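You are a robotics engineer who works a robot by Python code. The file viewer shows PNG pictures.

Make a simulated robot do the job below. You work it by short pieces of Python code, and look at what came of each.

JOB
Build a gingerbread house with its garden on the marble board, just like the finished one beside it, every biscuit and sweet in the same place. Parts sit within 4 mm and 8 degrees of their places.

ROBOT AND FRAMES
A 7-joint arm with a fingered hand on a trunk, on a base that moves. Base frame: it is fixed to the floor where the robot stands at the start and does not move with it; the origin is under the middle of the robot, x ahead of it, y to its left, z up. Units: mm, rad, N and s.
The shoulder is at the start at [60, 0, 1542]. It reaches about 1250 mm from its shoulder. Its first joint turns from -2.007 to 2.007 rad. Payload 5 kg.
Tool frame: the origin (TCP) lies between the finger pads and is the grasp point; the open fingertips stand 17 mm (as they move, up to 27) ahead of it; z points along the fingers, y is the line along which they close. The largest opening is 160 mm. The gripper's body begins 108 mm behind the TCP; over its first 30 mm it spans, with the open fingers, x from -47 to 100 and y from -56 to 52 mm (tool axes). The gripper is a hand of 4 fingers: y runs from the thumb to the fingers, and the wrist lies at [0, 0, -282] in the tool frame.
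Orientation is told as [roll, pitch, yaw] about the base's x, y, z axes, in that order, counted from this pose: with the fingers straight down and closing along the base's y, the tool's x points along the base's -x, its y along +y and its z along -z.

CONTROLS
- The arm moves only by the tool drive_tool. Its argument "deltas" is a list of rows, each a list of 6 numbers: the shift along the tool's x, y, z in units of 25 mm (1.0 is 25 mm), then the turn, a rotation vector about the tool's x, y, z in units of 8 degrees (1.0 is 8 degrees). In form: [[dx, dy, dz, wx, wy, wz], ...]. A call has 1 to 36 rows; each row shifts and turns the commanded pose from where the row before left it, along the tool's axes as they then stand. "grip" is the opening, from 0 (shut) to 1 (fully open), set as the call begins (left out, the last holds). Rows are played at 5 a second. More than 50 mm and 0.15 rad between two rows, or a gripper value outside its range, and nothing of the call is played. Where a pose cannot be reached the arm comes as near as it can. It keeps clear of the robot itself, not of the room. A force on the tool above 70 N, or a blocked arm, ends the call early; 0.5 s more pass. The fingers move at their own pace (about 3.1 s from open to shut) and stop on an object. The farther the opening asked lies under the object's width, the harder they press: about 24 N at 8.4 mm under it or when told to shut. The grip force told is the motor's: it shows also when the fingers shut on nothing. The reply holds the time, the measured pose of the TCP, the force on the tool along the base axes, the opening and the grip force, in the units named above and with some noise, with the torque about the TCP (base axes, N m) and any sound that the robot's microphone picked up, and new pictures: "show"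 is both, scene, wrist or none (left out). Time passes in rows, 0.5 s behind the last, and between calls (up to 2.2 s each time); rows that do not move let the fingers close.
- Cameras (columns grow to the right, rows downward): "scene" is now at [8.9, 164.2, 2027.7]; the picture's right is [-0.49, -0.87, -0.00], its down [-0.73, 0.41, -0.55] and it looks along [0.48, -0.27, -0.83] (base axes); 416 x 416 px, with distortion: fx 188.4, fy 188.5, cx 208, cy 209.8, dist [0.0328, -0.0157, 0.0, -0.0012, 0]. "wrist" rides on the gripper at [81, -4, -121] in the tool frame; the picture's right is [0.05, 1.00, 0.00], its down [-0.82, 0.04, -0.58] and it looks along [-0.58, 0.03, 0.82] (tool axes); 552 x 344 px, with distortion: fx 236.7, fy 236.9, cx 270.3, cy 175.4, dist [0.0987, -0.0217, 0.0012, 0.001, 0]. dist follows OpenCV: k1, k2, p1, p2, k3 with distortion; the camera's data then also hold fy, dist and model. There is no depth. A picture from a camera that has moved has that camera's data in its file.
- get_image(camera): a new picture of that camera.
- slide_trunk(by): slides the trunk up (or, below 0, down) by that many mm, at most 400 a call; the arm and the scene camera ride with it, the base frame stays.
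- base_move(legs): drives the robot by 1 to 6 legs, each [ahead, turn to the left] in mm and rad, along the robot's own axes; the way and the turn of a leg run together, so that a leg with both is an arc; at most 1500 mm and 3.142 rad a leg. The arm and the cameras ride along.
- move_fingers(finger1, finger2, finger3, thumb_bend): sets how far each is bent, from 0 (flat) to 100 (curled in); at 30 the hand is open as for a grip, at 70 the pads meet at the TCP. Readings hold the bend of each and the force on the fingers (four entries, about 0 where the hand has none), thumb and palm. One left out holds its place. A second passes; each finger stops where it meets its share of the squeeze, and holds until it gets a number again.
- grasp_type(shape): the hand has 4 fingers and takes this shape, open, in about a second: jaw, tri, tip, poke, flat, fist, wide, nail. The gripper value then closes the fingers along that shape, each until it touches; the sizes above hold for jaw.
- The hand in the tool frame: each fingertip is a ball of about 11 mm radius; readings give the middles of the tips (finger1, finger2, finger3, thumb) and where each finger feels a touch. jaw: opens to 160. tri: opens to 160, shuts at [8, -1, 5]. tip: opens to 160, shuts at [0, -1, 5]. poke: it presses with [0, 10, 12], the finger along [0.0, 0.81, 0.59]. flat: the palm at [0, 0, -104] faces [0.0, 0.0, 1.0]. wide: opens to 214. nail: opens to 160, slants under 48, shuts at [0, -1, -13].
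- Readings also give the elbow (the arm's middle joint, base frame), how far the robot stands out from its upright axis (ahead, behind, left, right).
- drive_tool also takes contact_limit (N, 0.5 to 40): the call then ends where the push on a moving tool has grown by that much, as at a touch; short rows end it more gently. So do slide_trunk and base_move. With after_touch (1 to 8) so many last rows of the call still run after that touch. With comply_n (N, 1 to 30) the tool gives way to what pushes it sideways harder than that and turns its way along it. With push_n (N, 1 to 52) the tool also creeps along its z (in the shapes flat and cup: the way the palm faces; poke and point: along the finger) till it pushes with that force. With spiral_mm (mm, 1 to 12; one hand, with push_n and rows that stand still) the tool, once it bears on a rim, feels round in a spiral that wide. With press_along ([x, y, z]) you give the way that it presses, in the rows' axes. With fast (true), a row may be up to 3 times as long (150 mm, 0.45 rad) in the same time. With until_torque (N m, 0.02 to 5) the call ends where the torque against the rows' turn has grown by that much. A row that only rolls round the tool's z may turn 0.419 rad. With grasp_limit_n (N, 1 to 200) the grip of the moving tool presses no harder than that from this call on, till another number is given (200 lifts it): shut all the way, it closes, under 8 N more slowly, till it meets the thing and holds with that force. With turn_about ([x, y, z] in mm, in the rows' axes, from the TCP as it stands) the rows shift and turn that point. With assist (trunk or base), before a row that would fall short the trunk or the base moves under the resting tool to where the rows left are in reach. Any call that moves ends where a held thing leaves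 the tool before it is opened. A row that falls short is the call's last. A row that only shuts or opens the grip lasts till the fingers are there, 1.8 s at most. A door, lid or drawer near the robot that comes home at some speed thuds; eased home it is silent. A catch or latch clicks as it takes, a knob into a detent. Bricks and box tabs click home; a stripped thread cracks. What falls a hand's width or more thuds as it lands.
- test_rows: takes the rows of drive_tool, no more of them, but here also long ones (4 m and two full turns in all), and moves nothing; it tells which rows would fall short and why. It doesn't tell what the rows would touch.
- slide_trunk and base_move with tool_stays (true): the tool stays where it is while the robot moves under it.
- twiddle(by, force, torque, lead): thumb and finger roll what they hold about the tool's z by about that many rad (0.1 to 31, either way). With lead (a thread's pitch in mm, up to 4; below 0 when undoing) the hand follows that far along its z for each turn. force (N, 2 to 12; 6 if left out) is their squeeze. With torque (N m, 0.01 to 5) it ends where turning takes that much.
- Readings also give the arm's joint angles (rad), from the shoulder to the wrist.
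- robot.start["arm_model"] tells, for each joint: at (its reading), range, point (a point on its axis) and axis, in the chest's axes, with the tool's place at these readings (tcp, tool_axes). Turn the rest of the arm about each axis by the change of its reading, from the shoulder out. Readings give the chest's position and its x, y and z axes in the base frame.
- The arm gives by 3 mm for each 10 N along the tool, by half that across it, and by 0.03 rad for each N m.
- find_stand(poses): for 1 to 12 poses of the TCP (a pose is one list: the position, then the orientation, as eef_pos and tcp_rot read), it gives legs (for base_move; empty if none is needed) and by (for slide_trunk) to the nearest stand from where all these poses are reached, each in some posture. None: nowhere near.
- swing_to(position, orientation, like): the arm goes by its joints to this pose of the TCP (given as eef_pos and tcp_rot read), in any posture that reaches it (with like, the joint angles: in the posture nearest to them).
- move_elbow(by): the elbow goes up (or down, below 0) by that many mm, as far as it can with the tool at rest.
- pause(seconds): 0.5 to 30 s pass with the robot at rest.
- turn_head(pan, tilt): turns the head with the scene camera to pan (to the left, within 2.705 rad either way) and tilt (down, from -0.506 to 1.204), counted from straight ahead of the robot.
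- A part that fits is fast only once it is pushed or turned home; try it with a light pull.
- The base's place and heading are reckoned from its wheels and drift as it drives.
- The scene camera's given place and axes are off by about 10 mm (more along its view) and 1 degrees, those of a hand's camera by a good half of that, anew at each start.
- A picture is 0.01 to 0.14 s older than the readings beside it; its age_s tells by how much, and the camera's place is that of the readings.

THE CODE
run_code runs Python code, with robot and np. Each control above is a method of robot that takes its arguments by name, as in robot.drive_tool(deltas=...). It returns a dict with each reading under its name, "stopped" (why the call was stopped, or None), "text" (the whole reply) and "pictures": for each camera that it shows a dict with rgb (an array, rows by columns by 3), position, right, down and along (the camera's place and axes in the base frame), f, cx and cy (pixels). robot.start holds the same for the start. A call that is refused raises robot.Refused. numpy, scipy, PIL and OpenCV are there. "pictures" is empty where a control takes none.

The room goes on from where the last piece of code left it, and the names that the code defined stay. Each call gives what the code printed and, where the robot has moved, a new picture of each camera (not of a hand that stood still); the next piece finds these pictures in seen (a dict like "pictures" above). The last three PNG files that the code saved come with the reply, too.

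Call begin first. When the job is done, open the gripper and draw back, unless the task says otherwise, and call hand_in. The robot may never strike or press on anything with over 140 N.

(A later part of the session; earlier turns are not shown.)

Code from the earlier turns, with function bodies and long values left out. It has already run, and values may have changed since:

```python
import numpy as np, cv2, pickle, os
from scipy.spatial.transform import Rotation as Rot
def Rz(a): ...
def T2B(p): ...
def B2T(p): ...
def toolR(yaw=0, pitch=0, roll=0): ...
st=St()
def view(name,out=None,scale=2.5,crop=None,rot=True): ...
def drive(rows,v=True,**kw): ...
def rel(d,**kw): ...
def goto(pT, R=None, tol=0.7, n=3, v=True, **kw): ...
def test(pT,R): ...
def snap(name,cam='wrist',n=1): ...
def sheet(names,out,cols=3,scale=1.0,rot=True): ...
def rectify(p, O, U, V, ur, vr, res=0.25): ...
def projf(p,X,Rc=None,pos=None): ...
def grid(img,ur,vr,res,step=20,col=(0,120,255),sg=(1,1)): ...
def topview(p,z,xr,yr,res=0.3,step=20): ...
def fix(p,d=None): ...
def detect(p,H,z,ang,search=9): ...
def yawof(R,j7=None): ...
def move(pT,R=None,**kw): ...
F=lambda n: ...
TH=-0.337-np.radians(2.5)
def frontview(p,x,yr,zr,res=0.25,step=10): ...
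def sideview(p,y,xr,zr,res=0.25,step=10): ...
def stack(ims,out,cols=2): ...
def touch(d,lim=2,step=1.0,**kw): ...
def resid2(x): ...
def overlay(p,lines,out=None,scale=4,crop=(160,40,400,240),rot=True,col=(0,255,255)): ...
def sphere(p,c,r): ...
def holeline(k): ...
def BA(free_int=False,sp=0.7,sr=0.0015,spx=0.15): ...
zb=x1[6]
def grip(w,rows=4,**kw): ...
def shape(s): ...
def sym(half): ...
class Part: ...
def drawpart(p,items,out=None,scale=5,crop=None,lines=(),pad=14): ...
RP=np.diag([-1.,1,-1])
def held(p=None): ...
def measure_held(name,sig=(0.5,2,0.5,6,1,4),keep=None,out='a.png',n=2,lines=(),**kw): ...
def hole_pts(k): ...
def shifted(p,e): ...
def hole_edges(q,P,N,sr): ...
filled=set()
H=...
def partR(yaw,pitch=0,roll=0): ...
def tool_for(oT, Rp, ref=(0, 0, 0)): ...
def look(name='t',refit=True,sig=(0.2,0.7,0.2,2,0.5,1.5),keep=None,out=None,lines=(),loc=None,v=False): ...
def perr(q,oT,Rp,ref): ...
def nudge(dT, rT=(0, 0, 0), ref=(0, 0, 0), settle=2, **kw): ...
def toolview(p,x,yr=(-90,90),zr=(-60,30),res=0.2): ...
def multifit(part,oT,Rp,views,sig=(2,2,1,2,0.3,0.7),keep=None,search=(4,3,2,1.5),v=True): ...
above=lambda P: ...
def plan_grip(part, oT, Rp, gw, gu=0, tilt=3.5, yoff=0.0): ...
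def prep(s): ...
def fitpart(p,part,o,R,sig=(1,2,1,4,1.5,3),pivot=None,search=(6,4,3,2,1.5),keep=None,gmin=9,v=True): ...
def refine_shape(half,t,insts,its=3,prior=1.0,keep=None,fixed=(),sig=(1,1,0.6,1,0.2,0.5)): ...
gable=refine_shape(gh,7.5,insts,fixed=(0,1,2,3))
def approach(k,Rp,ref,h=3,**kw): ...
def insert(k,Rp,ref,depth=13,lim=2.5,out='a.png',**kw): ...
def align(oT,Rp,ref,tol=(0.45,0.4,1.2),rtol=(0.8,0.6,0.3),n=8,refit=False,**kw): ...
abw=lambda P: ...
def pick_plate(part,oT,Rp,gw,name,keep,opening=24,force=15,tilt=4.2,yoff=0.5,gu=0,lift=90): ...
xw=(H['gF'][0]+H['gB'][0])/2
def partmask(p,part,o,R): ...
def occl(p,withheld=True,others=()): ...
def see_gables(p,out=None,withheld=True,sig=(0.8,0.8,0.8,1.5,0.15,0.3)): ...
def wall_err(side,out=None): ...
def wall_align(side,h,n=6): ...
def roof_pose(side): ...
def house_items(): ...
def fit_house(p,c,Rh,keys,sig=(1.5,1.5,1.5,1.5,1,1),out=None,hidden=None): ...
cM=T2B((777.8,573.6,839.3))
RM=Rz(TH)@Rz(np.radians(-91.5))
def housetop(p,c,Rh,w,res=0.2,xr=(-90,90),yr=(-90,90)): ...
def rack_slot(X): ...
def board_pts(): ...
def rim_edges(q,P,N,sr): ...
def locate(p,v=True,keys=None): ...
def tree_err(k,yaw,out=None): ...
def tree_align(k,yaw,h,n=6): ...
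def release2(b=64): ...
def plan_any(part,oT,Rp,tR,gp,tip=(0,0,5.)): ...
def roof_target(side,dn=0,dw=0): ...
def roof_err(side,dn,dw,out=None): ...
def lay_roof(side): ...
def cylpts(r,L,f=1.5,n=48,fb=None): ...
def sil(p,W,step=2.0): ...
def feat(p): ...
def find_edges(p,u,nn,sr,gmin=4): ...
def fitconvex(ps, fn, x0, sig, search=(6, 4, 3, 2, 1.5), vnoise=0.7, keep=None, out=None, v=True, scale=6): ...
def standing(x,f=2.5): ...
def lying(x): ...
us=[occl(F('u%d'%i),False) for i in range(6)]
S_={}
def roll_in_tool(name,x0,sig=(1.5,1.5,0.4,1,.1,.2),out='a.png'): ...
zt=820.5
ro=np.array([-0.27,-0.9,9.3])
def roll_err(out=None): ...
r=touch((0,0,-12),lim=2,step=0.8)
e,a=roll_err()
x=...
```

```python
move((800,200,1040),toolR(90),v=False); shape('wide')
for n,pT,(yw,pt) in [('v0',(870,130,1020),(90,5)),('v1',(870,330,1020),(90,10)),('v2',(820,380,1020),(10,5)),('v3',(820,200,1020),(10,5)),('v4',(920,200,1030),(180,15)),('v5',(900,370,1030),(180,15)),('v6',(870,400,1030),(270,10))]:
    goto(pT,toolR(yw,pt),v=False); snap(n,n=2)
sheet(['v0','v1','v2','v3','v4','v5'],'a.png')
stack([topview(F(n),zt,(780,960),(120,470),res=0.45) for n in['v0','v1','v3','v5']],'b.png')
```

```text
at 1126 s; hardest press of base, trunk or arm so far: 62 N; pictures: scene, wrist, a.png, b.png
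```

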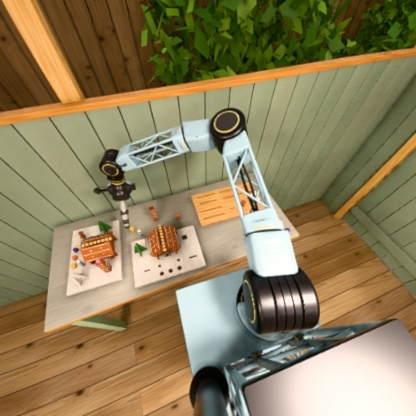

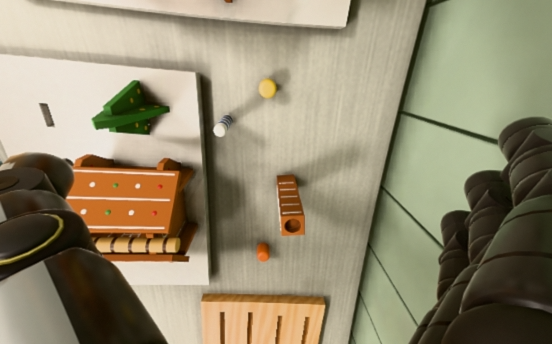

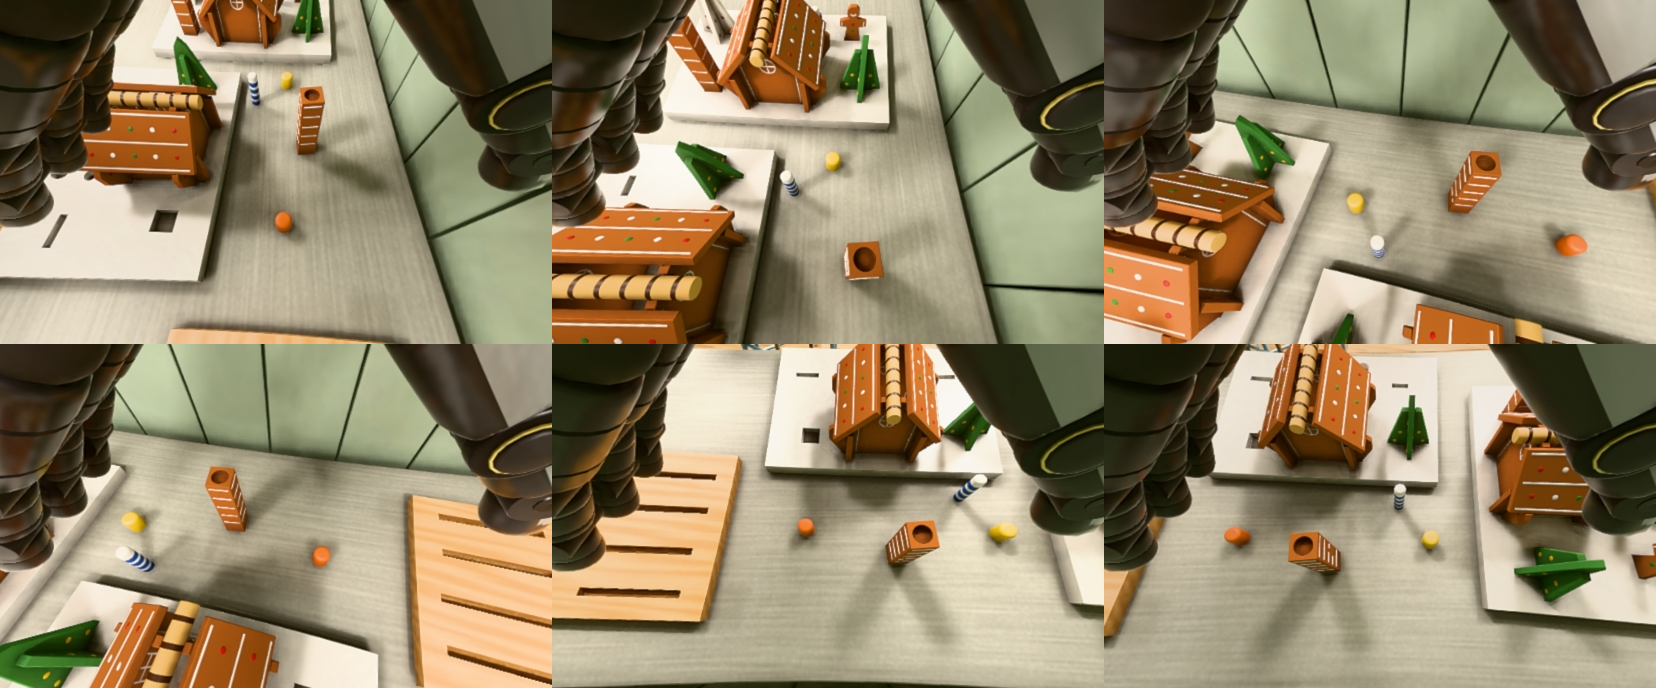

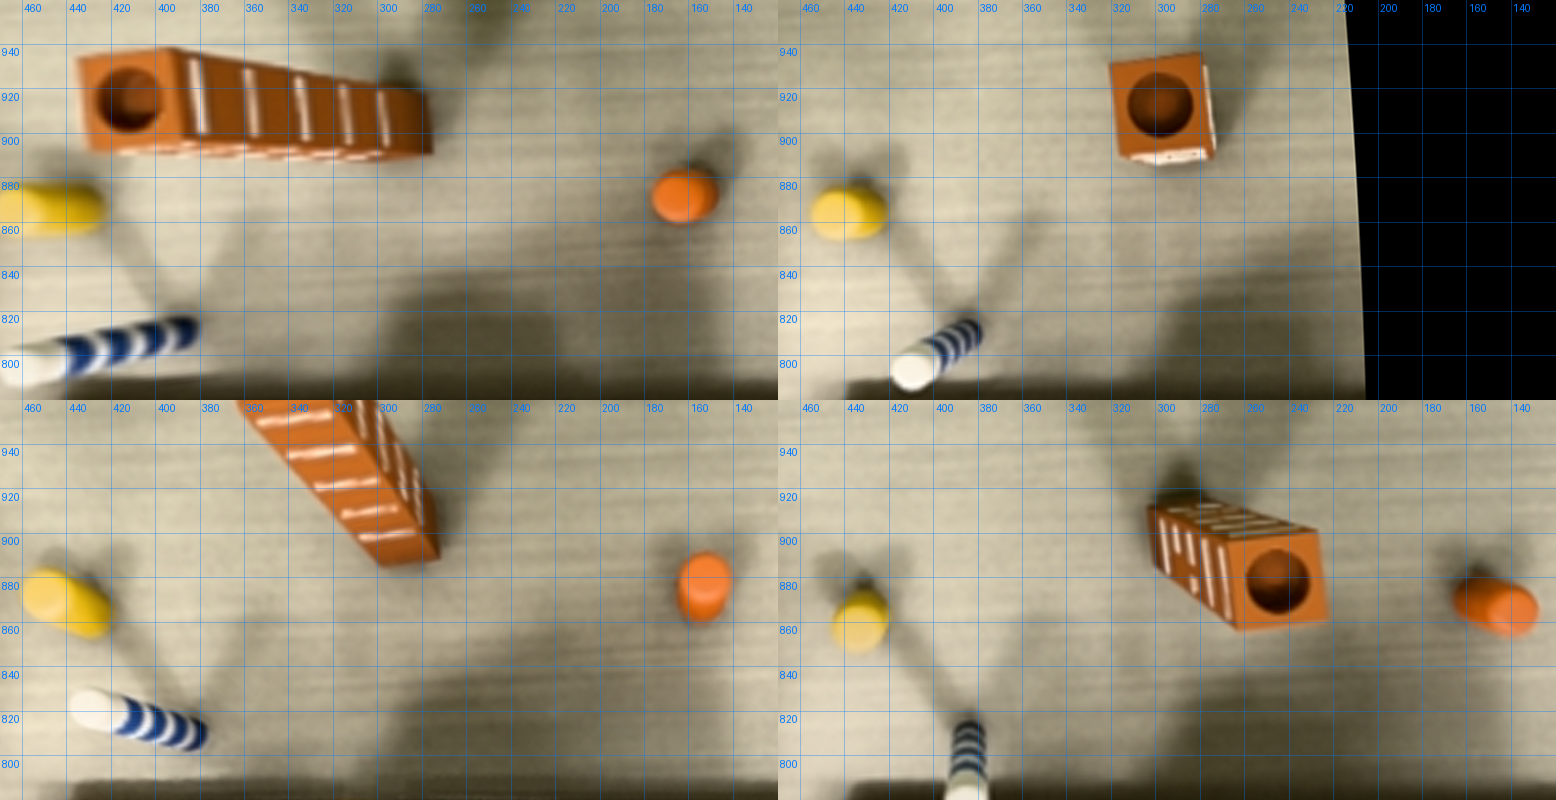

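```python
def boxpts(a,L,n=6):
    c=np.array([[i*a/2,j*a/2,k*L] for i in(-1,1) for j in(-1,1) for k in(0,1)],float); return c
def post(x): return (boxpts(x[4],x[5])@Rz(np.radians(x[3])).T+x[:3])@Rz(TH).T
vs_=[occl(F('v%d'%i),False) for i in range(7)]; allim=[]
stand3=lambda x: standing(x,3.0)
for k,x0,ii in [('orange',(871,157,zt,10.7,27),(0,2,3,4,5,6)),('yellow',(865,432,zt,10.7,27),(0,1,2,3,4,5,6)),('blue',(809.5,386,zt,7,66),(0,1,2,3,4,5,6))]:
    S_[k]=fitconvex([vs_[i] for i in ii],stand3,x0,(3,3,.7,.5,3),scale=5); allim+=st.ims[:6]
for k,x0 in dict(purple=(573.4,-434.9,zt,10.7,27),pink=(671.5,-333,zt,9,25),red=(706.9,-319.8,zt,7,66)).items():
    S_[k]=fitconvex(us,stand3,x0,(1,1,.7,.5,2),search=(3,2,1.5))
stack(allim,'a.png',cols=6)
S_['chim']=fitconvex(vs_,post,(901,288.5,zt,6,27.5,118),(3,3,.7,4,1.5,8),scale=4,search=(8,6,4,3,2,1.5)); stack(st.ims,'b.png',cols=4)
```

```text
fit [871.03 156.26 820.59  10.8   26.16] sd [0.33 0.39 0.56 0.14 0.73] med 0.2
fit [864.14 430.49 820.43  10.62  26.4 ] sd [0.33 0.4  0.57 0.15 0.86] med 0.26
fit [809.7  384.31 820.86   7.2   64.66] sd [0.31 0.35 0.57 0.11 0.8 ] med 0.28
fit [ 573.31 -435.06  820.79   10.67   27.44] sd [0.33 0.33 0.63 0.1  0.87] med 0.09
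fit [ 671.75 -332.93  820.95    8.84   24.92] sd [0.34 0.33 0.58 0.14 0.82] med 0.21
fit [ 706.82 -319.75  821.36    6.69   65.74] sd [0.34 0.32 0.59 0.11 0.81] med 0.56
fit [901.05 288.84 820.28   7.12  27.44 115.1 ] sd [0.28 0.29 0.54 0.33 0.1  0.47] med 0.15
at 1126 s; hardest press of base, trunk or arm so far: 62 N; pictures: a.png, b.png
```

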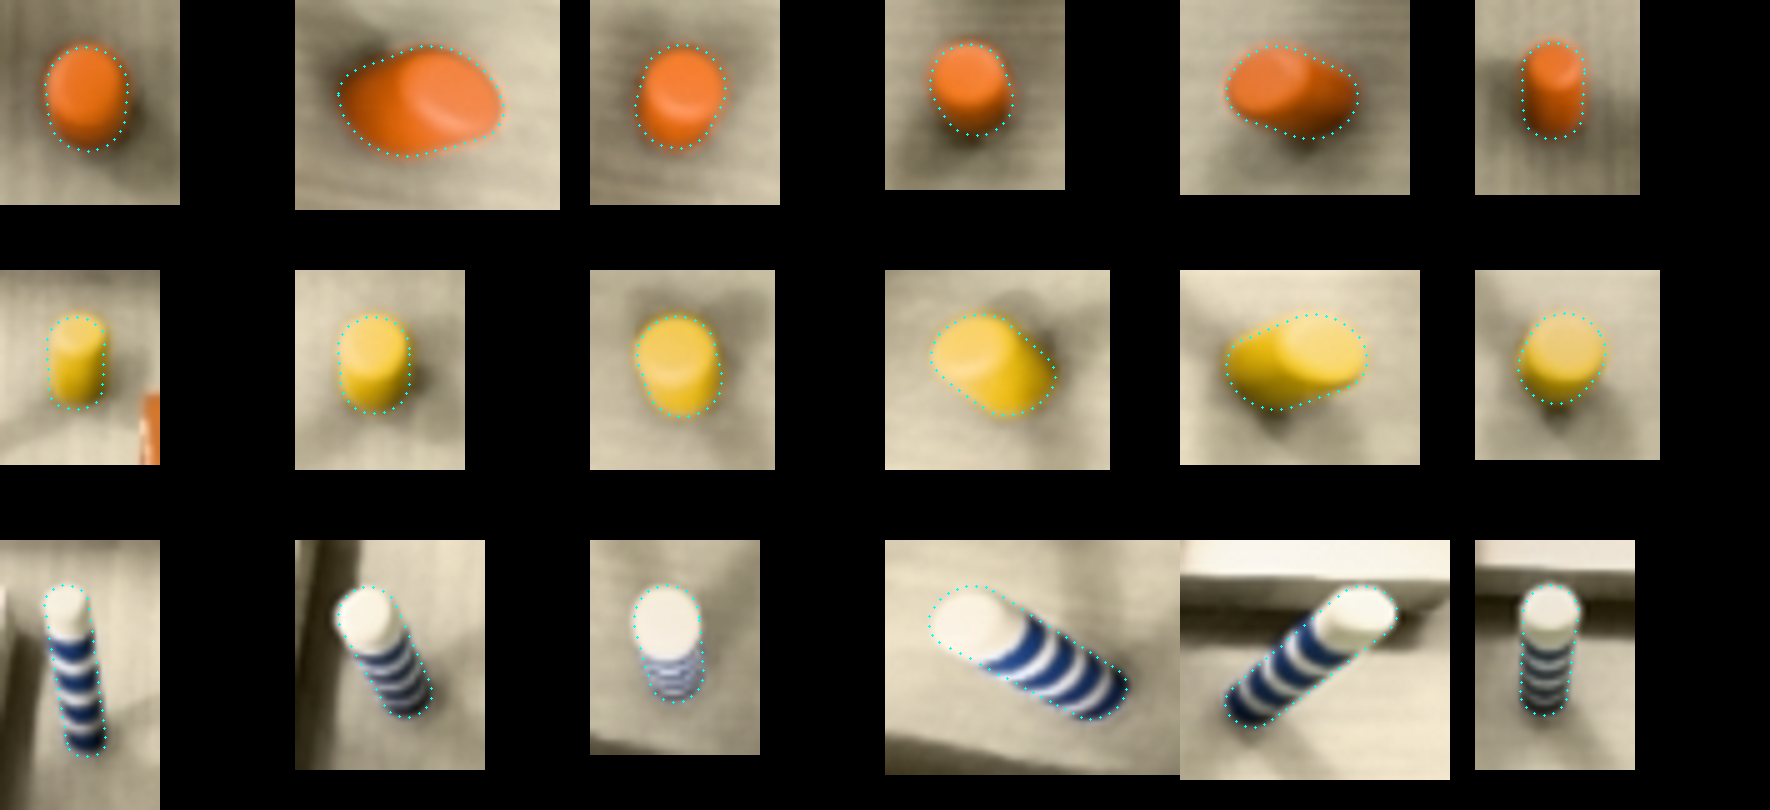

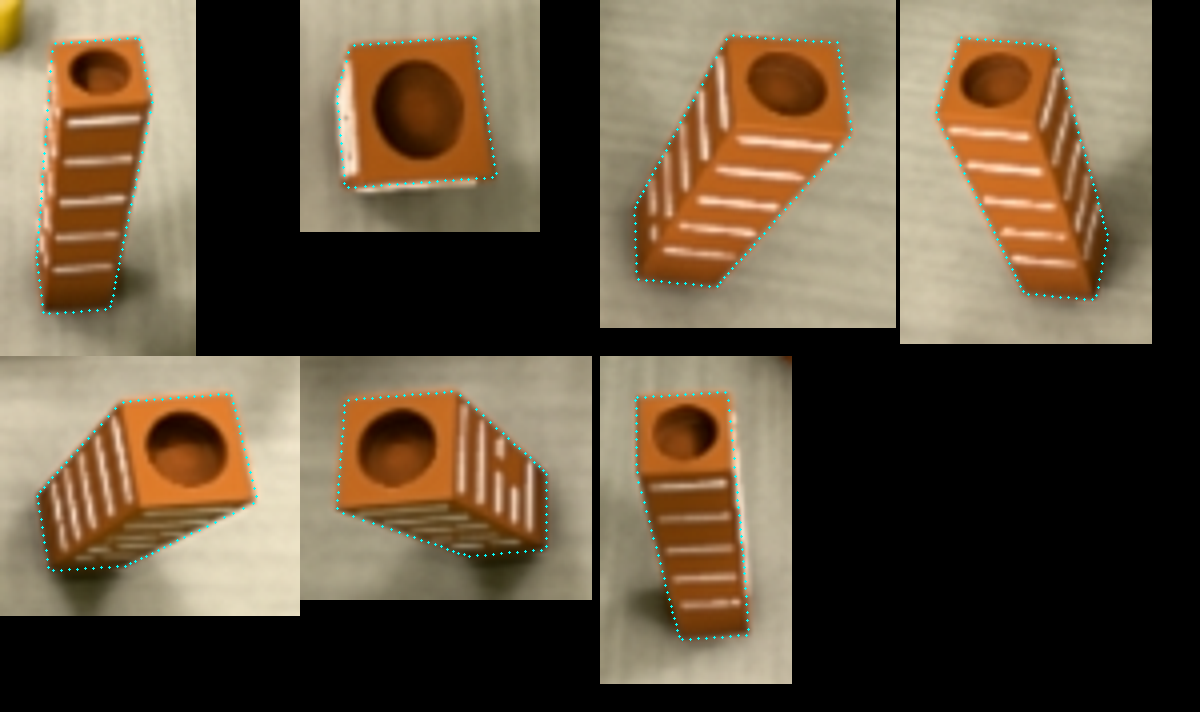

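```python
chim=Part(sym([(0,0),(13.7,0),(13.7,115),(0,115)]),27.4)
move((880,300,1040),toolR(135),v=False); move((895,290,1030),toolR(7),v=False); shape('tip')
allp=lambda P:P[:,2]>-1
pick_plate(chim,(901.05,288.84,zt),partR(7.1),98,'ch',allp,opening=46,force=14,tilt=2.3,yoff=0,lift=0)
```

```text
T [ 903.7  289.5 1002.5] rpy [2.3 0.3 7. ] F [-0.1  0.3  0. ] Tq [-0.02  0.    0.01] w 46.5 gf 0.0 ff [0.0, 0.0, 0.0, 0.0, 0.1, 0.1] 
T [899.9 289.2 924.7] rpy [ 2.5 -0.2  7. ] F [ 0.2  0.4 -0.2] Tq [-0.01  0.01  0.02] w 46.5 gf 0.0 ff [0.1, 0.1, 0.0, 0.0, 0.1, 0.1] 
fit [-0.37  0.27  0.34  0.02 -0.01  0.01] sd [0.41 0.35 0.75 0.21 0.1  0.47] n 127 med 0.17 strip bias 0.12
before [ -0.44  -4.81 103.74] plan [  0.    -3.93 102.92]
T [901.7 289.  922.1] rpy [ 2.5 -0.3  7.5] F [-0.1 -0.3 -0.2] Tq [ 0.01 -0.02  0.02] w 25.3 gf 14.3 ff [0.0, 11.7, 0.0, 0.0, 11.6, 0.0] ['touch: [-, [0.1, 14.4, 5.1], -, [0.0, -14.4, 4.3]]']
fit [-0.07  0.13  0.06  0.28  0.02  1.49] sd [0.32 0.19 0.39 0.23 0.26 1.04] n 121 med 0.2 strip bias 0.11
in hand: origin [ -0.33  -3.31 103.71] rot [ 2.02  0.05 -1.49]
at 1153 s; hardest press of base, trunk or arm so far: 62 N; pictures: scene, wrist, a.png
```

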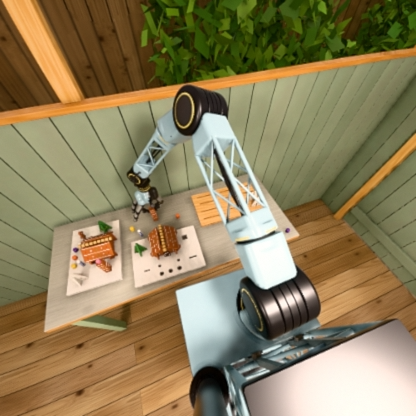

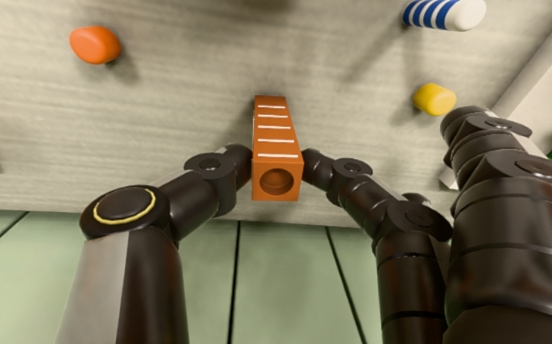

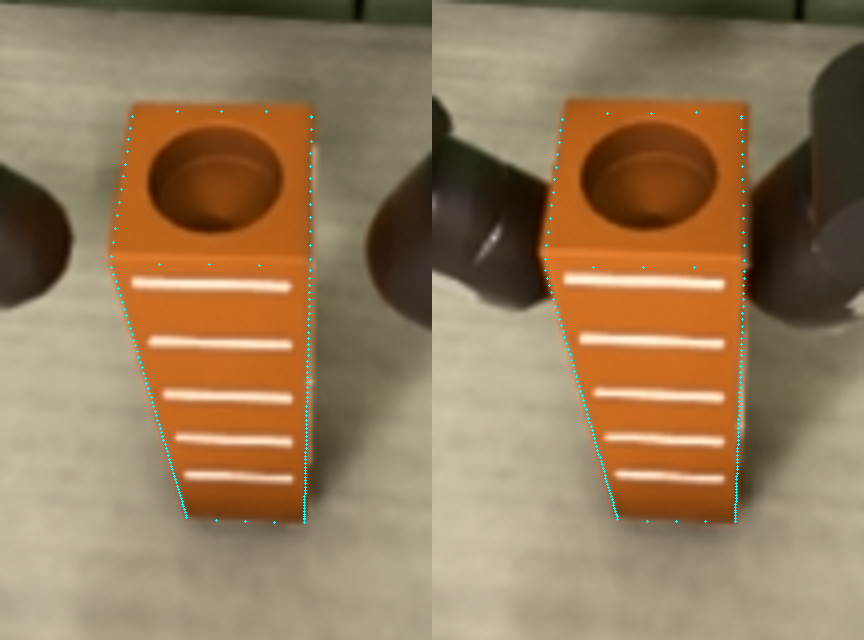

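```python
def measure_convex(name,pts,sig,search=(5,4,3,2,1.5),out='a.png',keep=None):
    p=occl(fix(snap(name,n=2)),False); piv=np.array([0,0,5.]); ho,hR=st.ho.copy(),st.hR.copy()
    def pose(x):
        Rr=Rot.from_rotvec(x[3:],degrees=True).as_matrix(); return piv+x[:3]+Rr@(ho-piv),Rr@hR
    def fn(x):
        o,R=pose(x); return p['tcp']+(o+pts@R.T)@p['tR'].T
    x=fitconvex([p],fn,np.zeros(6),sig,search=search,vnoise=0.01,out=out,scale=7,keep=keep)
    st.ho,st.hR=pose(x); print('in hand: origin',st.ho,'rot',Rot.from_matrix(st.hR@RP.T).as_rotvec(degrees=True)); return p
rel((0,0,20),step=4,settle=2)
st.ho=np.array([0,-3.3,102.3]); st.hR=Rot.from_rotvec([2,0,0],degrees=True).as_matrix()@RP
p=measure_convex('ch2',boxpts(27.4,115),(1,1,1.5,2,1,2))
rel((0,0,120),step=15,v=False)
move((760,90,1065),toolR(90),step=20,rstep=0.07,v=False)
move((690,-20,1000),None,settle=2,v=False)
p=measure_convex('ch3',boxpts(27.4,115),(.5,.5,.5,1,1,1),out='b.png',search=(3,2,1.5))
```

```text
T [900.3 289.6 944.5] rpy [ 2.5 -0.3  7.5] F [-0.3  0.  -0.7] Tq [-0.03  0.01 -0.02] w 25.3 gf 14.1 ff [0.0, 11.6, 0.0, 0.1, 11.5, 0.0] ['touch: [-, [-0.2, 14.2, 5.2], -, [0.3, -14.3, 3.7]]']
fit [ 0.32 -0.42 -2.15  0.06  0.13  0.52] sd [0.37 0.09 0.47 0.15 0.2  0.52] med 0.11
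in hand: origin [  0.58  -3.82 100.15] rot [2.06 0.14 0.52]
fit [ 0.12  0.36 -0.02  1.61 -0.08 -0.73] sd [0.29 0.11 0.36 0.11 0.16 0.41] med 0.13
in hand: origin [ 0.5  -6.15 99.98] rot [ 3.68  0.04 -0.21]
at 1163 s; hardest press of base, trunk or arm so far: 62 N; pictures: scene, wrist, a.png, b.png
```

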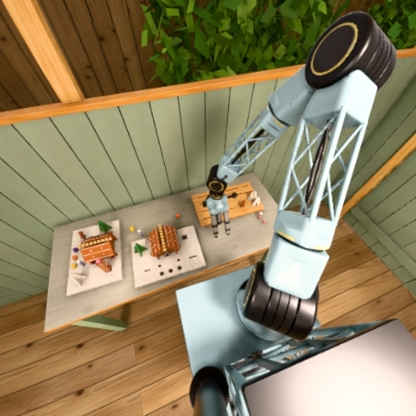

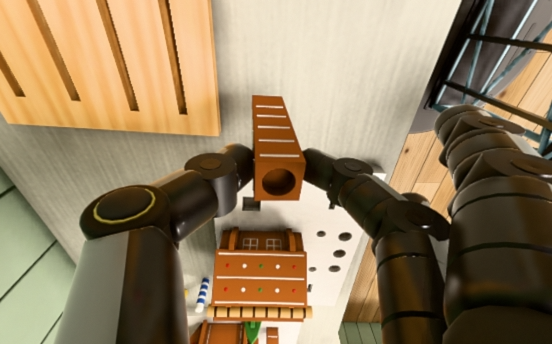

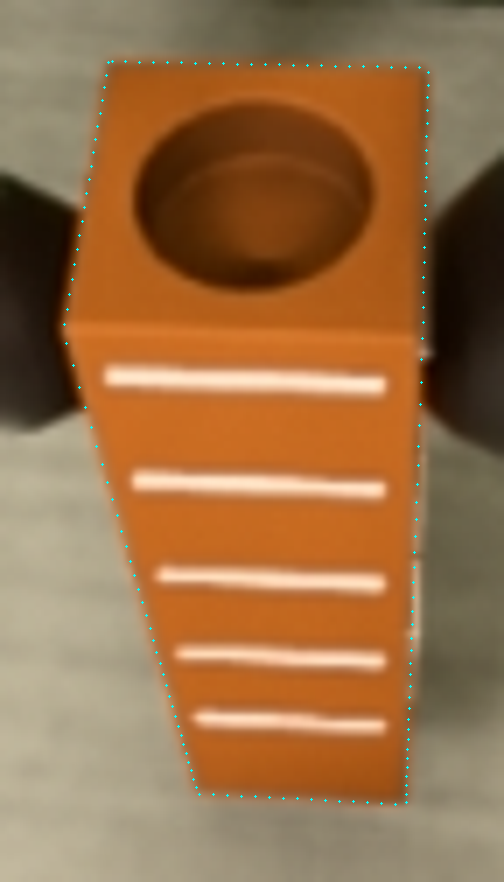

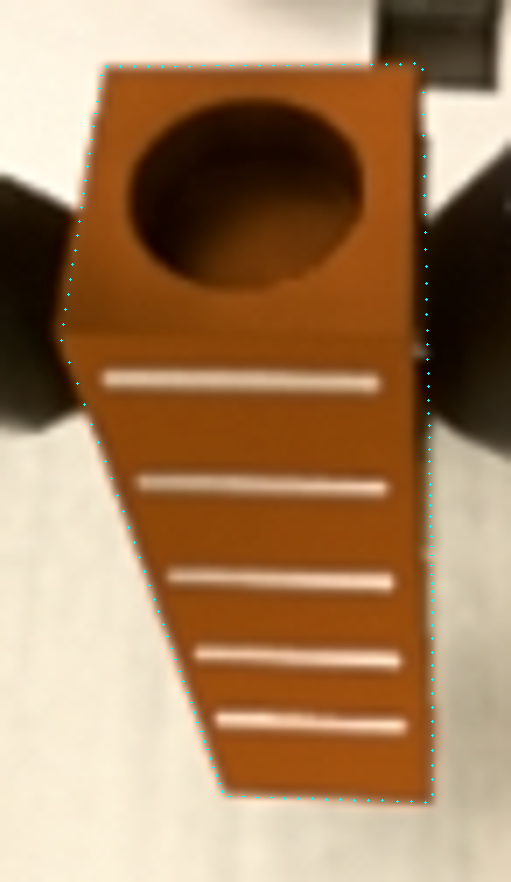

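```python
ref=(0,0,0); Rp=partR(90); x,y=H['chim'][:2]; cp_=boxpts(27.4,115)
pT,tR=tool_for((x,y-45,zb+40),Rp,ref); move(pT+[0,0,20],tR,step=15,v=False); goto(pT,tR,step=10)
p=measure_convex('ch4',cp_,(.3,.5,.3,1,.5,1),out=None,search=(3,2,1.5))
pT,tR=tool_for((x,y,zb+30),Rp,ref); goto(pT,tR,step=8,v=False)
p=measure_convex('ch5',cp_,(.3,.5,.3,1,.5,1),out='b.png',search=(2.5,2.3,1.5))
ok=approach('chim',Rp,ref,refit=False)
if ok: insert('chim',Rp,ref)
```

```text
T [714.4 105.3 980.2] rpy [ 3.4  0.1 89.7] F [-0.4  0.  -0.3] Tq [ 0.01 -0.04  0.  ] w 24.4 gf 13.9 ff [0.0, 12.3, 0.0, 0.0, 12.2, 0.0] ['touch: [-, [-0.4, 13.5, 7.0], -, [0.4, -14.3, 4.3]]']
fit [ 0.05 -0.22  0.03  0.06 -0.02  0.01] sd [0.26 0.12 0.28 0.12 0.19 0.45] med 0.17
in hand: origin [  0.52  -6.47 100.01] rot [ 3.73  0.02 -0.2 ]
fit [ 0.    0.07 -0.08  0.3   0.12  0.79] sd [0.2  0.12 0.24 0.16 0.16 0.51] med 0.22
in hand: origin [ 0.82 -6.89 99.89] rot [4.03 0.17 0.58]
  err [ 0.66 -0.18  0.48] [0.01 0.13 0.15]
  err [ 1.2  -0.07 -2.58] [-0.14 -0.36 -0.3 ]
  err [-0.    0.06 -0.44] [0.1  0.11 0.15]
T [715.2 151.4 932.8] rpy [ 3.8 -0.1 90.3] F [ 0.1 -0.2  0.6] Tq [-0.01 -0.04 -0.02] w 24.2 gf 13.6 ff [0.0, 11.8, 0.0, 0.1, 11.9, 0.0] ['touch: [-, [-0.1, 13.0, 3.9], -, [-0.4, -14.6, 4.0]]', "stopped in row 13: the force on the tool changed by as much as was asked; the commanded pose now lies on the row's line, as far along as the tool got"]
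after (array([-1.38,  0.35,  7.66]), array([0.07, 0.27, 0.22]))
at 1178 s; hardest press of base, trunk or arm so far: 62 N; pictures: scene, wrist, b.png, a.png
```

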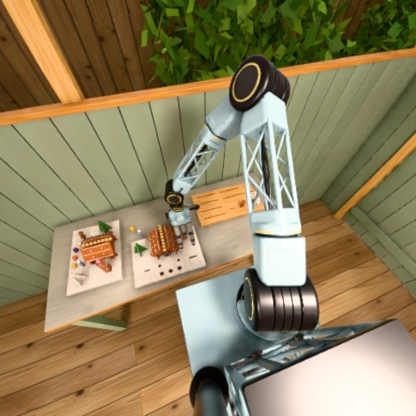

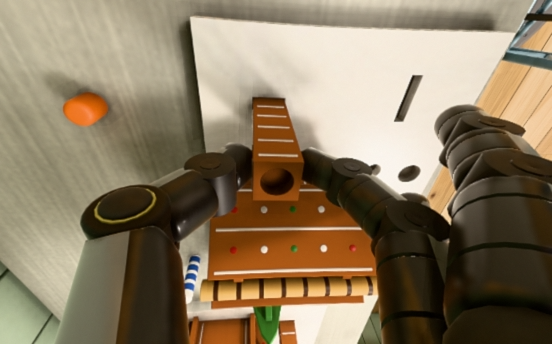

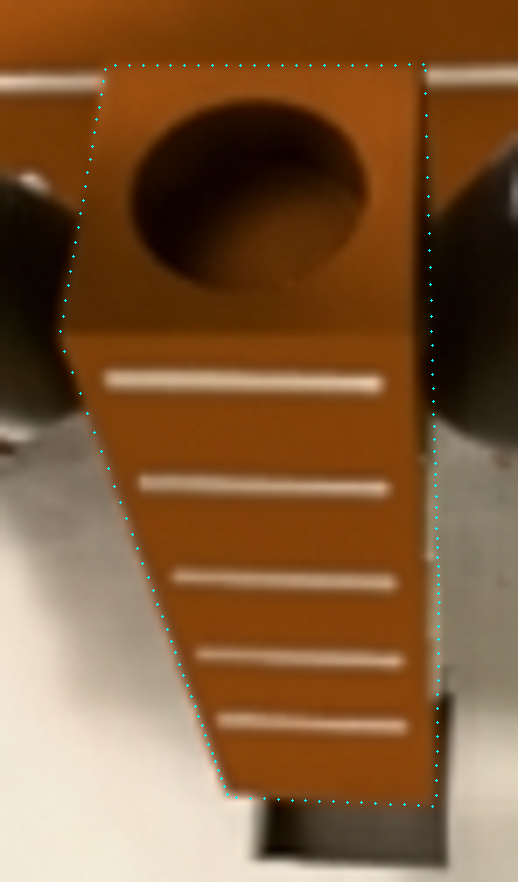

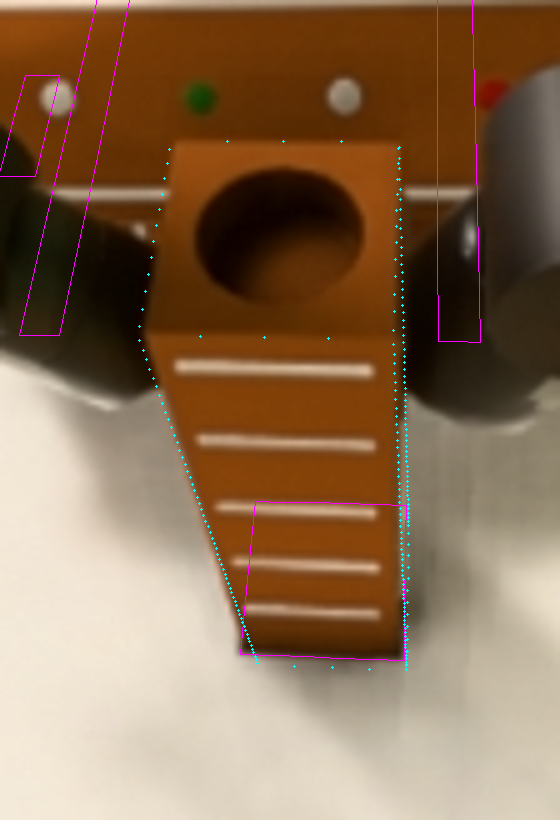

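```python
nudge((-1.2,0.2,0.5),v=True); r=touch((0,0,-4),lim=3,step=0.5); q=look(refit=False); print(perr(q,(x,y,zb),Rp,ref))
grip(50); rel((0,0,45),step=8,settle=2,v=False); filled.add('chim'); snap('ch_done',n=2)
rel((0,-40,40),v=False,settle=2); snap('ch_done2',n=2)
goto((760,110,1020),toolR(135),v=False); snap('ch_done3',n=2)
ps=[]
for n in('ch_done','ch_done2','ch_done3'):
    p=occl(F(n),False); q=locate(p); ps.append(q)
def post2(x):
    R=Rot.from_rotvec([x[5],x[6],x[3]],degrees=True).as_matrix(); return (boxpts(27.4,x[4])@R.T+[x[0],x[1],x[2]])@Rz(TH).T
CH=fitconvex(ps,post2,(x,y,zb,0,107,0,0),(1,1,.01,2,3,2,2),vnoise=0.3,scale=5,search=(4,3,2,1.5),out='a.png')
ms=[F(n) for n in('m3','m4','m5','m6','m7')]; cm=B2T(cM+RM@[714.7-xw,150.85-263,0])
fitconvex(ms,post2,(cm[0],cm[1],839.6,-1.5,107,0,0),(2,2,.5,2,3,.1,.1),scale=3,search=(4,3,2,1.5),out='b.png');
```

```text
T [713.9 151.4 932.9] rpy [ 3.8 -0.2 90.3] F [ 0.4 -0.3  0.2] Tq [-0.01 -0.12  0.01] w 24.2 gf 14.0 ff [0.0, 11.6, 0.1, 0.0, 12.3, 0.0] ['touch: [-, [-0.3, 12.6, 4.9], -, [0.1, -15.2, 3.8]]']
T [713.6 150.9 932.7] rpy [ 3.8 -0.2 90.3] F [ 0.8 -0.3  0.9] Tq [-0.01 -0.09  0.04] w 24.2 gf 13.6 ff [0.0, 11.6, 0.1, 0.0, 12.4, 0.0] ['touch: [-, [-0.1, 12.7, 4.5], -, [0.3, -15.2, 4.2]]', "stopped in row 5: the force on the tool changed by as much as was asked; the commanded pose now lies on the row's line, as far along as the tool got"]
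(array([0.09, 0.29, 8.11]), array([-0.04,  0.27,  0.17]))
T [714.3 151.9 930.9] rpy [ 3.9 -0.2 90.3] F [ 0.3  0.1 -0.1] Tq [-0.01  0.02 -0.03] w 49.7 gf 0.0 ff [0.0, 0.1, 0.1, 0.1, 0.0, 0.0] 
locate [ 0.82 -0.24 -0.71] n 52 85 med 0.13
locate [-0.17 -0.64 -0.12] n 41 99 med 0.12
locate [-0.34 -0.02 -0.3 ] n 59 66 med 0.19
fit [714.65 149.83 840.4    0.69 106.79  -1.14  -0.27] sd [0.24 0.24 0.01 0.43 0.74 0.31 0.15] med 0.25
fit [665.01 556.86 838.72  -2.   106.5    0.04   0.02] sd [0.36 0.37 0.39 0.38 0.36 0.08 0.08] med 0.17
at 1190 s; hardest press of base, trunk or arm so far: 62 N; pictures: scene, wrist, a.png, b.png
```

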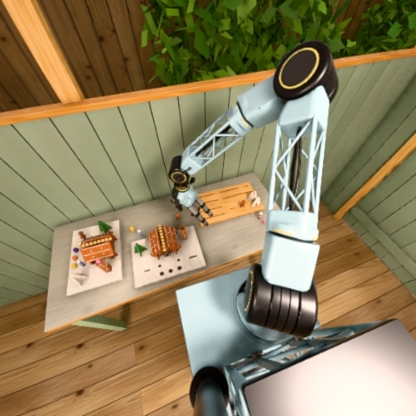

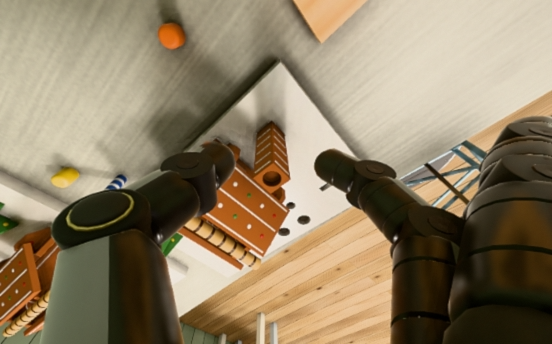

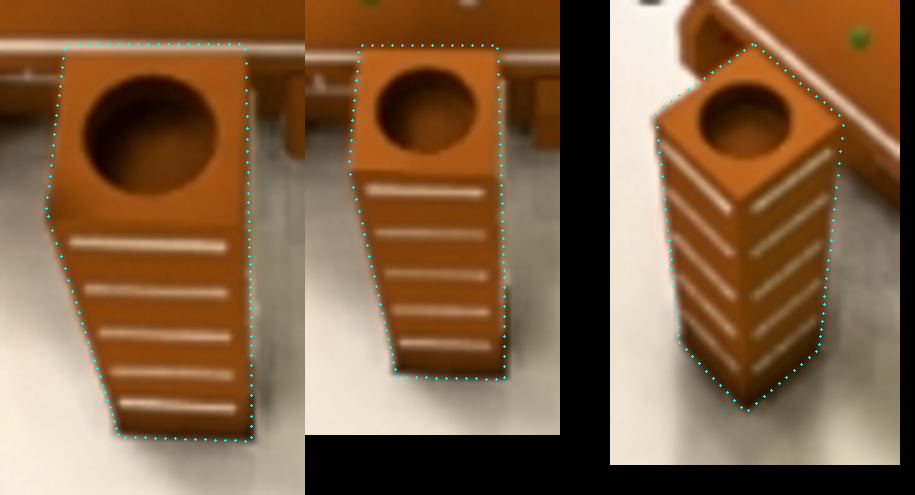

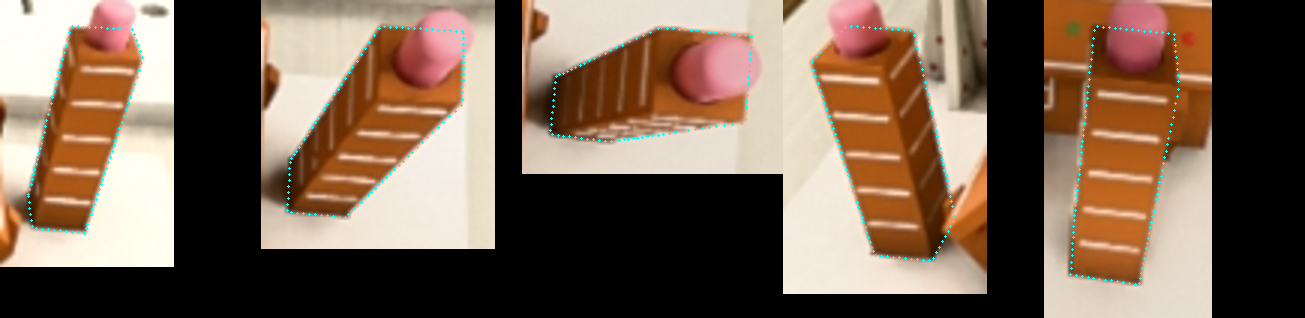

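```python
move((740,60,1050),toolR(100),v=False)
move((600,-380,1030),toolR(45),v=False)
goto((573.3,-435,920),toolR(45))
p=fix(snap('pu0',n=2)); view('pu0','a.png',scale=2)
x=fitconvex([p],stand3,S_['purple'],np.array([2,2,.3,.3,.5]),out='b.png'); print(x)
```

```text
T [ 574.4 -435.8  919.6] rpy [-0.   0.1 45. ] F [ 0.3  0.2 -0.2] Tq [0.01 0.02 0.  ] w 49.5 gf 0.2 ff [0.1, 0.1, 0.0, 0.0, 0.0, 0.1] 
fit [ 572.64 -435.69  820.78   10.58   27.3 ] sd [0.7  0.71 0.3  0.14 0.47] med 0.13
[ 572.64 -435.69  820.78   10.58   27.3 ]
at 1199 s; hardest press of base, trunk or arm so far: 62 N; pictures: scene, wrist, a.png, b.png
```

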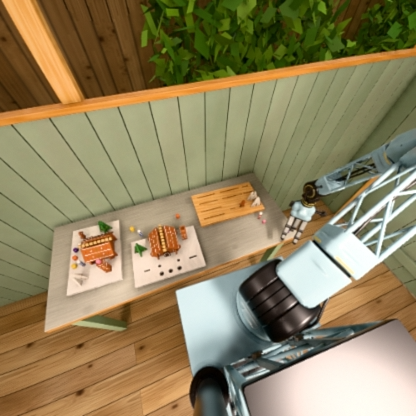

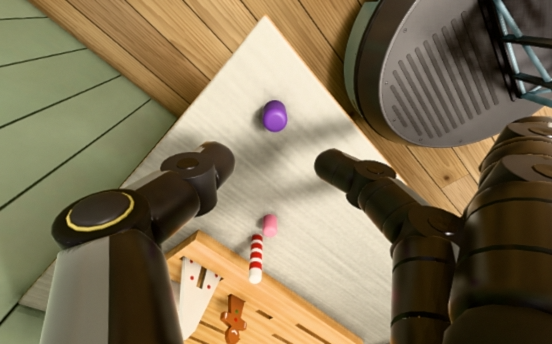

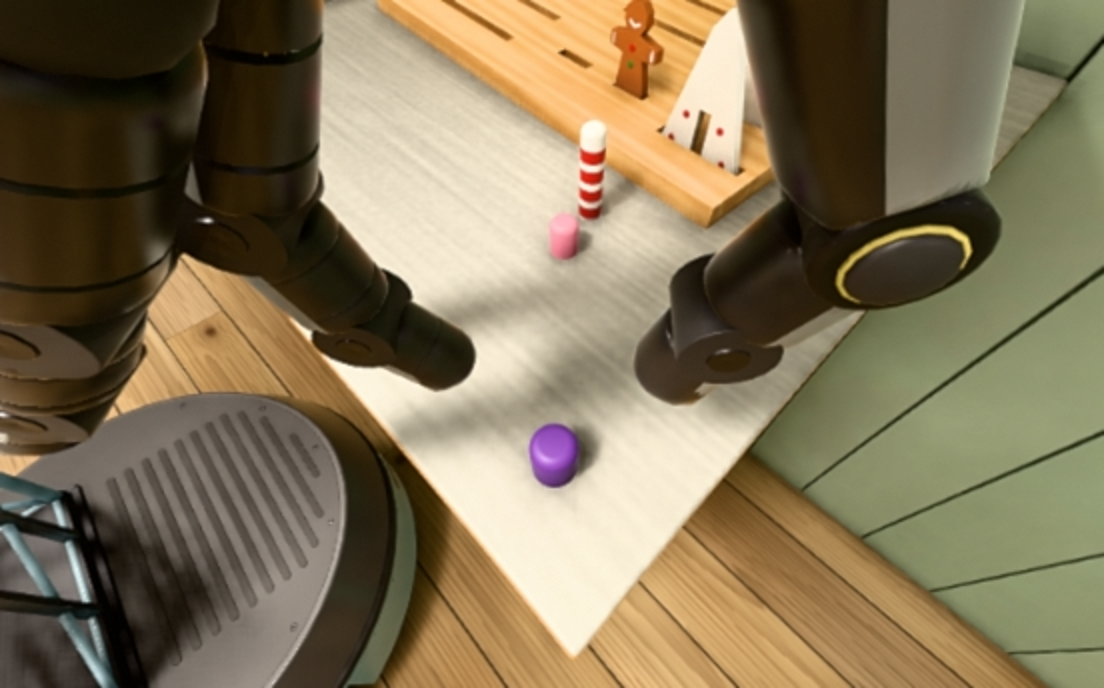

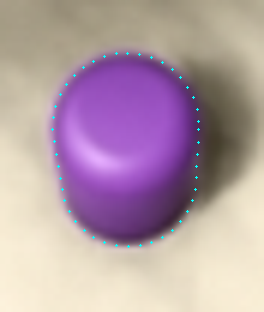

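```python
grip(38)
goto((572.8,-435.5,875),toolR(45))
p=occl(fix(snap('pu1',n=2)),False)
x=fitconvex([p],stand3,x,np.array([2,2,.3,.3,.5]),out='a.png'); print(x)
x2=fitconvex([F('pu0'),p],stand3,x,np.array([2,2,.3,.5,1.5]),out='b.png'); print(x2)
print(st.r['fingertips'])
```

```text
T [ 574.4 -435.7  919.6] rpy [-0.   0.1 45. ] F [ 0.2 -0.  -0. ] Tq [-0.01 -0.    0.  ] w 37.6 gf 0.1 ff [0.0, 0.0, 0.0, 0.2, 0.0, 0.0] 
T [ 573.2 -436.3  873.5] rpy [ 0.   0.1 45. ] F [0.2 0.4 0.2] Tq [-0.01 -0.01  0.06] w 37.5 gf 0.1 ff [0.0, 0.0, 0.1, 0.0, 0.0, 0.0] 
fit [ 572.49 -436.28  820.76   10.47   27.11] sd [0.71 0.73 0.3  0.16 0.46] med 0.12
[ 572.49 -436.28  820.76   10.47   27.11]
fit [ 572.68 -435.95  820.75   10.68   26.28] sd [0.54 0.54 0.3  0.19 0.88] med 0.1
[ 572.68 -435.95  820.75   10.68   26.28]
[[29.8, 126.0, -15.2], [-0.2, 29.9, 6.4], [-30.3, 124.3, -15.1], [-0.3, -31.4, 3.8]]
at 1204 s; hardest press of base, trunk or arm so far: 62 N; pictures: scene, wrist, a.png, b.png
```

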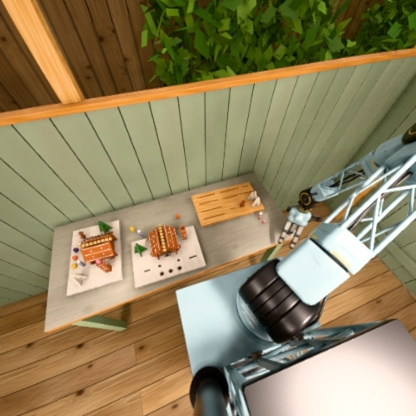

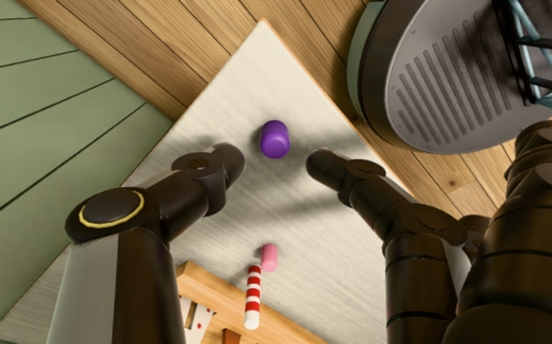

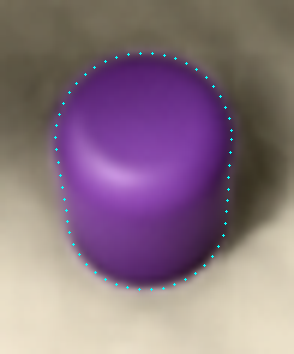

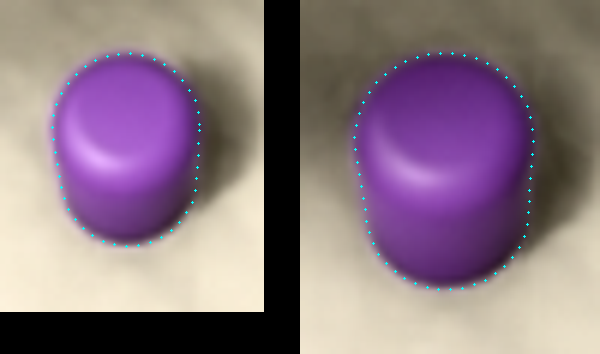

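```python
print(cylpts(10.5,26.5,3.0).min(0),cylpts(10.5,26.5,3.0).max(0))
print(np.round(partR(45)-toolR(45)@RP,4))
def cylPart(r,h): return Part(sym([(r,0),(r,h)]),2*r)
def pick_round(xy,r,h,yaw,below,name,force=8,f=3.0,z0=None,opening=None,fit=True):
    z0=zt+0.2 if z0 is None else z0
    part=cylPart(r,h); tR=toolR(yaw); Rp=tR@RP
    pT,tR=plan_any(part,(xy[0],xy[1],z0),Rp,tR,(0,0,h-below),tip=(0,0.5,5.1))
    r_=touch(pT+[0,0,2]-B2T(st.cp),lim=3,step=4,v=False)
    if r_['stopped']: print('STOP',r_['stopped']); return False
    goto(pT,tR,tol=0.5)
    for i in range(3):
        p=occl(fix(snap(name+'0',n=2)),False)
        x=fitconvex([p],lambda x:standing(x,f),np.array([xy[0],xy[1],z0,r,h]),np.array([2,2,.2,.2,.3]),out='b.png',search=(4,3,2,1.5))
        ho=(T2B(x[:3])-p['tcp'])@p['tR']; e=ho-st.ho; print('rel',ho,'plan',st.ho)
        if abs(e[0])<0.5 and abs(e[1])<0.9: break
        rel(B2T(p['tR']@(np.array([e[0],e[1],0])*0.8)),v=False,settle=2)
    st.ho=np.array([ho[0],st.ho[1],ho[2]])
    r_=grip(4,grasp_limit_n=force)
    st.cyl=cylpts(r,h,f)
    measure_convex(name+'1',st.cyl,np.array([.7,2,.5,3,1.5,.01]))
    return True
pick_round((572.7,-436.0),10.6,26.5,45,7.0,'pu')
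print(st.r['fingertips'])
```

```text
[-10.5 -10.5   0. ] [10.5 10.5 26.5]
[[0. 0. 0.]
 [0. 0. 0.]
 [0. 0. 0.]]
T [ 573.  -437.4  843.9] rpy [-0.1  0.  45. ] F [-0.  -0.1  0.1] Tq [ 0.04  0.04 -0.01] w 37.5 gf 0.1 ff [0.1, 0.0, 0.1, 0.0, 0.0, 0.0] 
fit [ 572.32 -436.46  820.7    10.61   26.5 ] sd [0.73 0.74 0.2  0.19 0.3 ] med 0.08
rel [-0.19  1.18 23.21] plan [ 0.   0.5 24.6]
T [ 573.  -437.4  843.9] rpy [-0.  0. 45.] F [-0.3 -0.1 -0.2] Tq [-0.01 -0.    0.  ] w 17.5 gf 7.5 ff [0.1, 6.9, 0.1, 0.1, 6.8, 0.0] ['touch: [-, [-1.0, 11.4, 6.1], -, [-1.2, -10.5, 4.2]]']
fit [-0.03 -0.11 -0.01  0.05 -0.03  0.  ] sd [0.61 1.45 0.49 2.92 1.46 0.01] med 0.01
in hand: origin [-0.23  0.37 23.2 ] rot [ 0.05 -0.03  0.  ]
[[30.7, 94.5, 5.4], [0.3, 18.9, 5.7], [-30.5, 94.9, 4.6], [-0.1, -21.9, 3.6]]
at 1212 s; hardest press of base, trunk or arm so far: 62 N; pictures: scene, wrist, b.png, a.png
```

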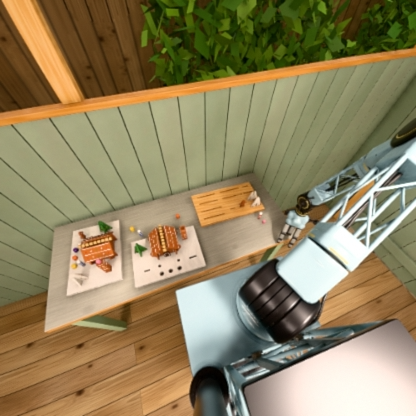

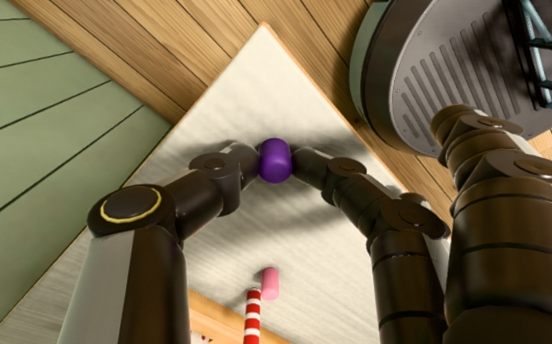

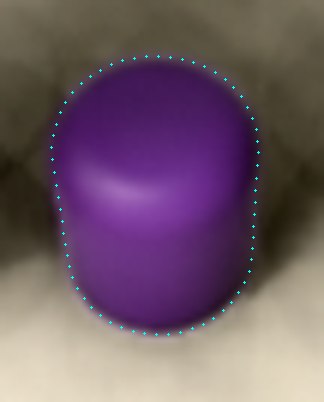

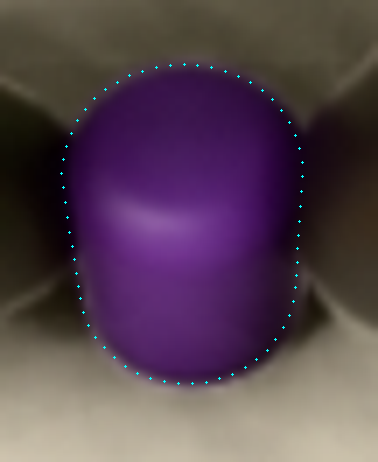

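```python
rel((0,0,8),step=3,v=False); rel((0,0,40),step=10)
measure_convex('pu2',st.cyl,np.array([.7,1,.5,3,2,.01]))
move((570,-380,1020),v=False); move((552,309.5,1020),v=False); move((552,309.5,920),settle=2)
measure_convex('pu3',st.cyl,np.array([.7,1,.5,3,2,.01]),out='b.png')
q=look(refit=False,out='c.png',lines=[holeline(k) for k in H]); view('t','d.png',scale=2)
```

```text
T [ 572.  -436.6  894.7] rpy [ 0.2 -0.3 45. ] F [ 0.2 -0.  -0.4] Tq [0.02 0.05 0.03] w 17.5 gf 7.7 ff [0.0, 6.9, 0.0, 0.1, 6.8, 0.0] ['touch: [-, [-1.5, 10.0, 6.0], -, [-1.3, -10.8, 3.5]]']
fit [ 0.17 -0.42  0.04  0.81  0.3   0.  ] sd [0.42 0.6  0.48 2.44 1.74 0.01] med 0.08
in hand: origin [ 0.04 -0.31 23.25] rot [ 0.86  0.28 -0.  ]
T [ 564.1 -160.4 1023.9] rpy [ 0.4 -0.1 45.2] F [-1.2  0.2  0.1] Tq [ 0.03 -0.04 -0.01] w 17.4 gf 8.1 ff [0.0, 6.7, 0.0, 0.0, 6.8, 0.0] ['touch: [-, [-0.6, 10.3, 6.0], -, [-1.1, -12.3, 3.8]]', 'out of reach, approached as far as the arm can: row 8 (row 8: joint 4 at its end (1 is at the shoulder); short by 18.0 mm and 0.0 rad)']
Traceback (most recent call last):
  File "code108", line 3, in <module>
    move((570,-380,1020),v=False); move((552,309.5,1020),v=False); move((552,309.5,920),settle=2)
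                                   ~~~~^^^^^^^^^^^^^^^^^^^^^^^^^^
  File "code34", line 13, in move
    return moveB(T2B(pT),R,**kw)
RuntimeError: move stopped
at 1217 s; hardest press of base, trunk or arm so far: 62 N; pictures: scene, wrist, a.png
```

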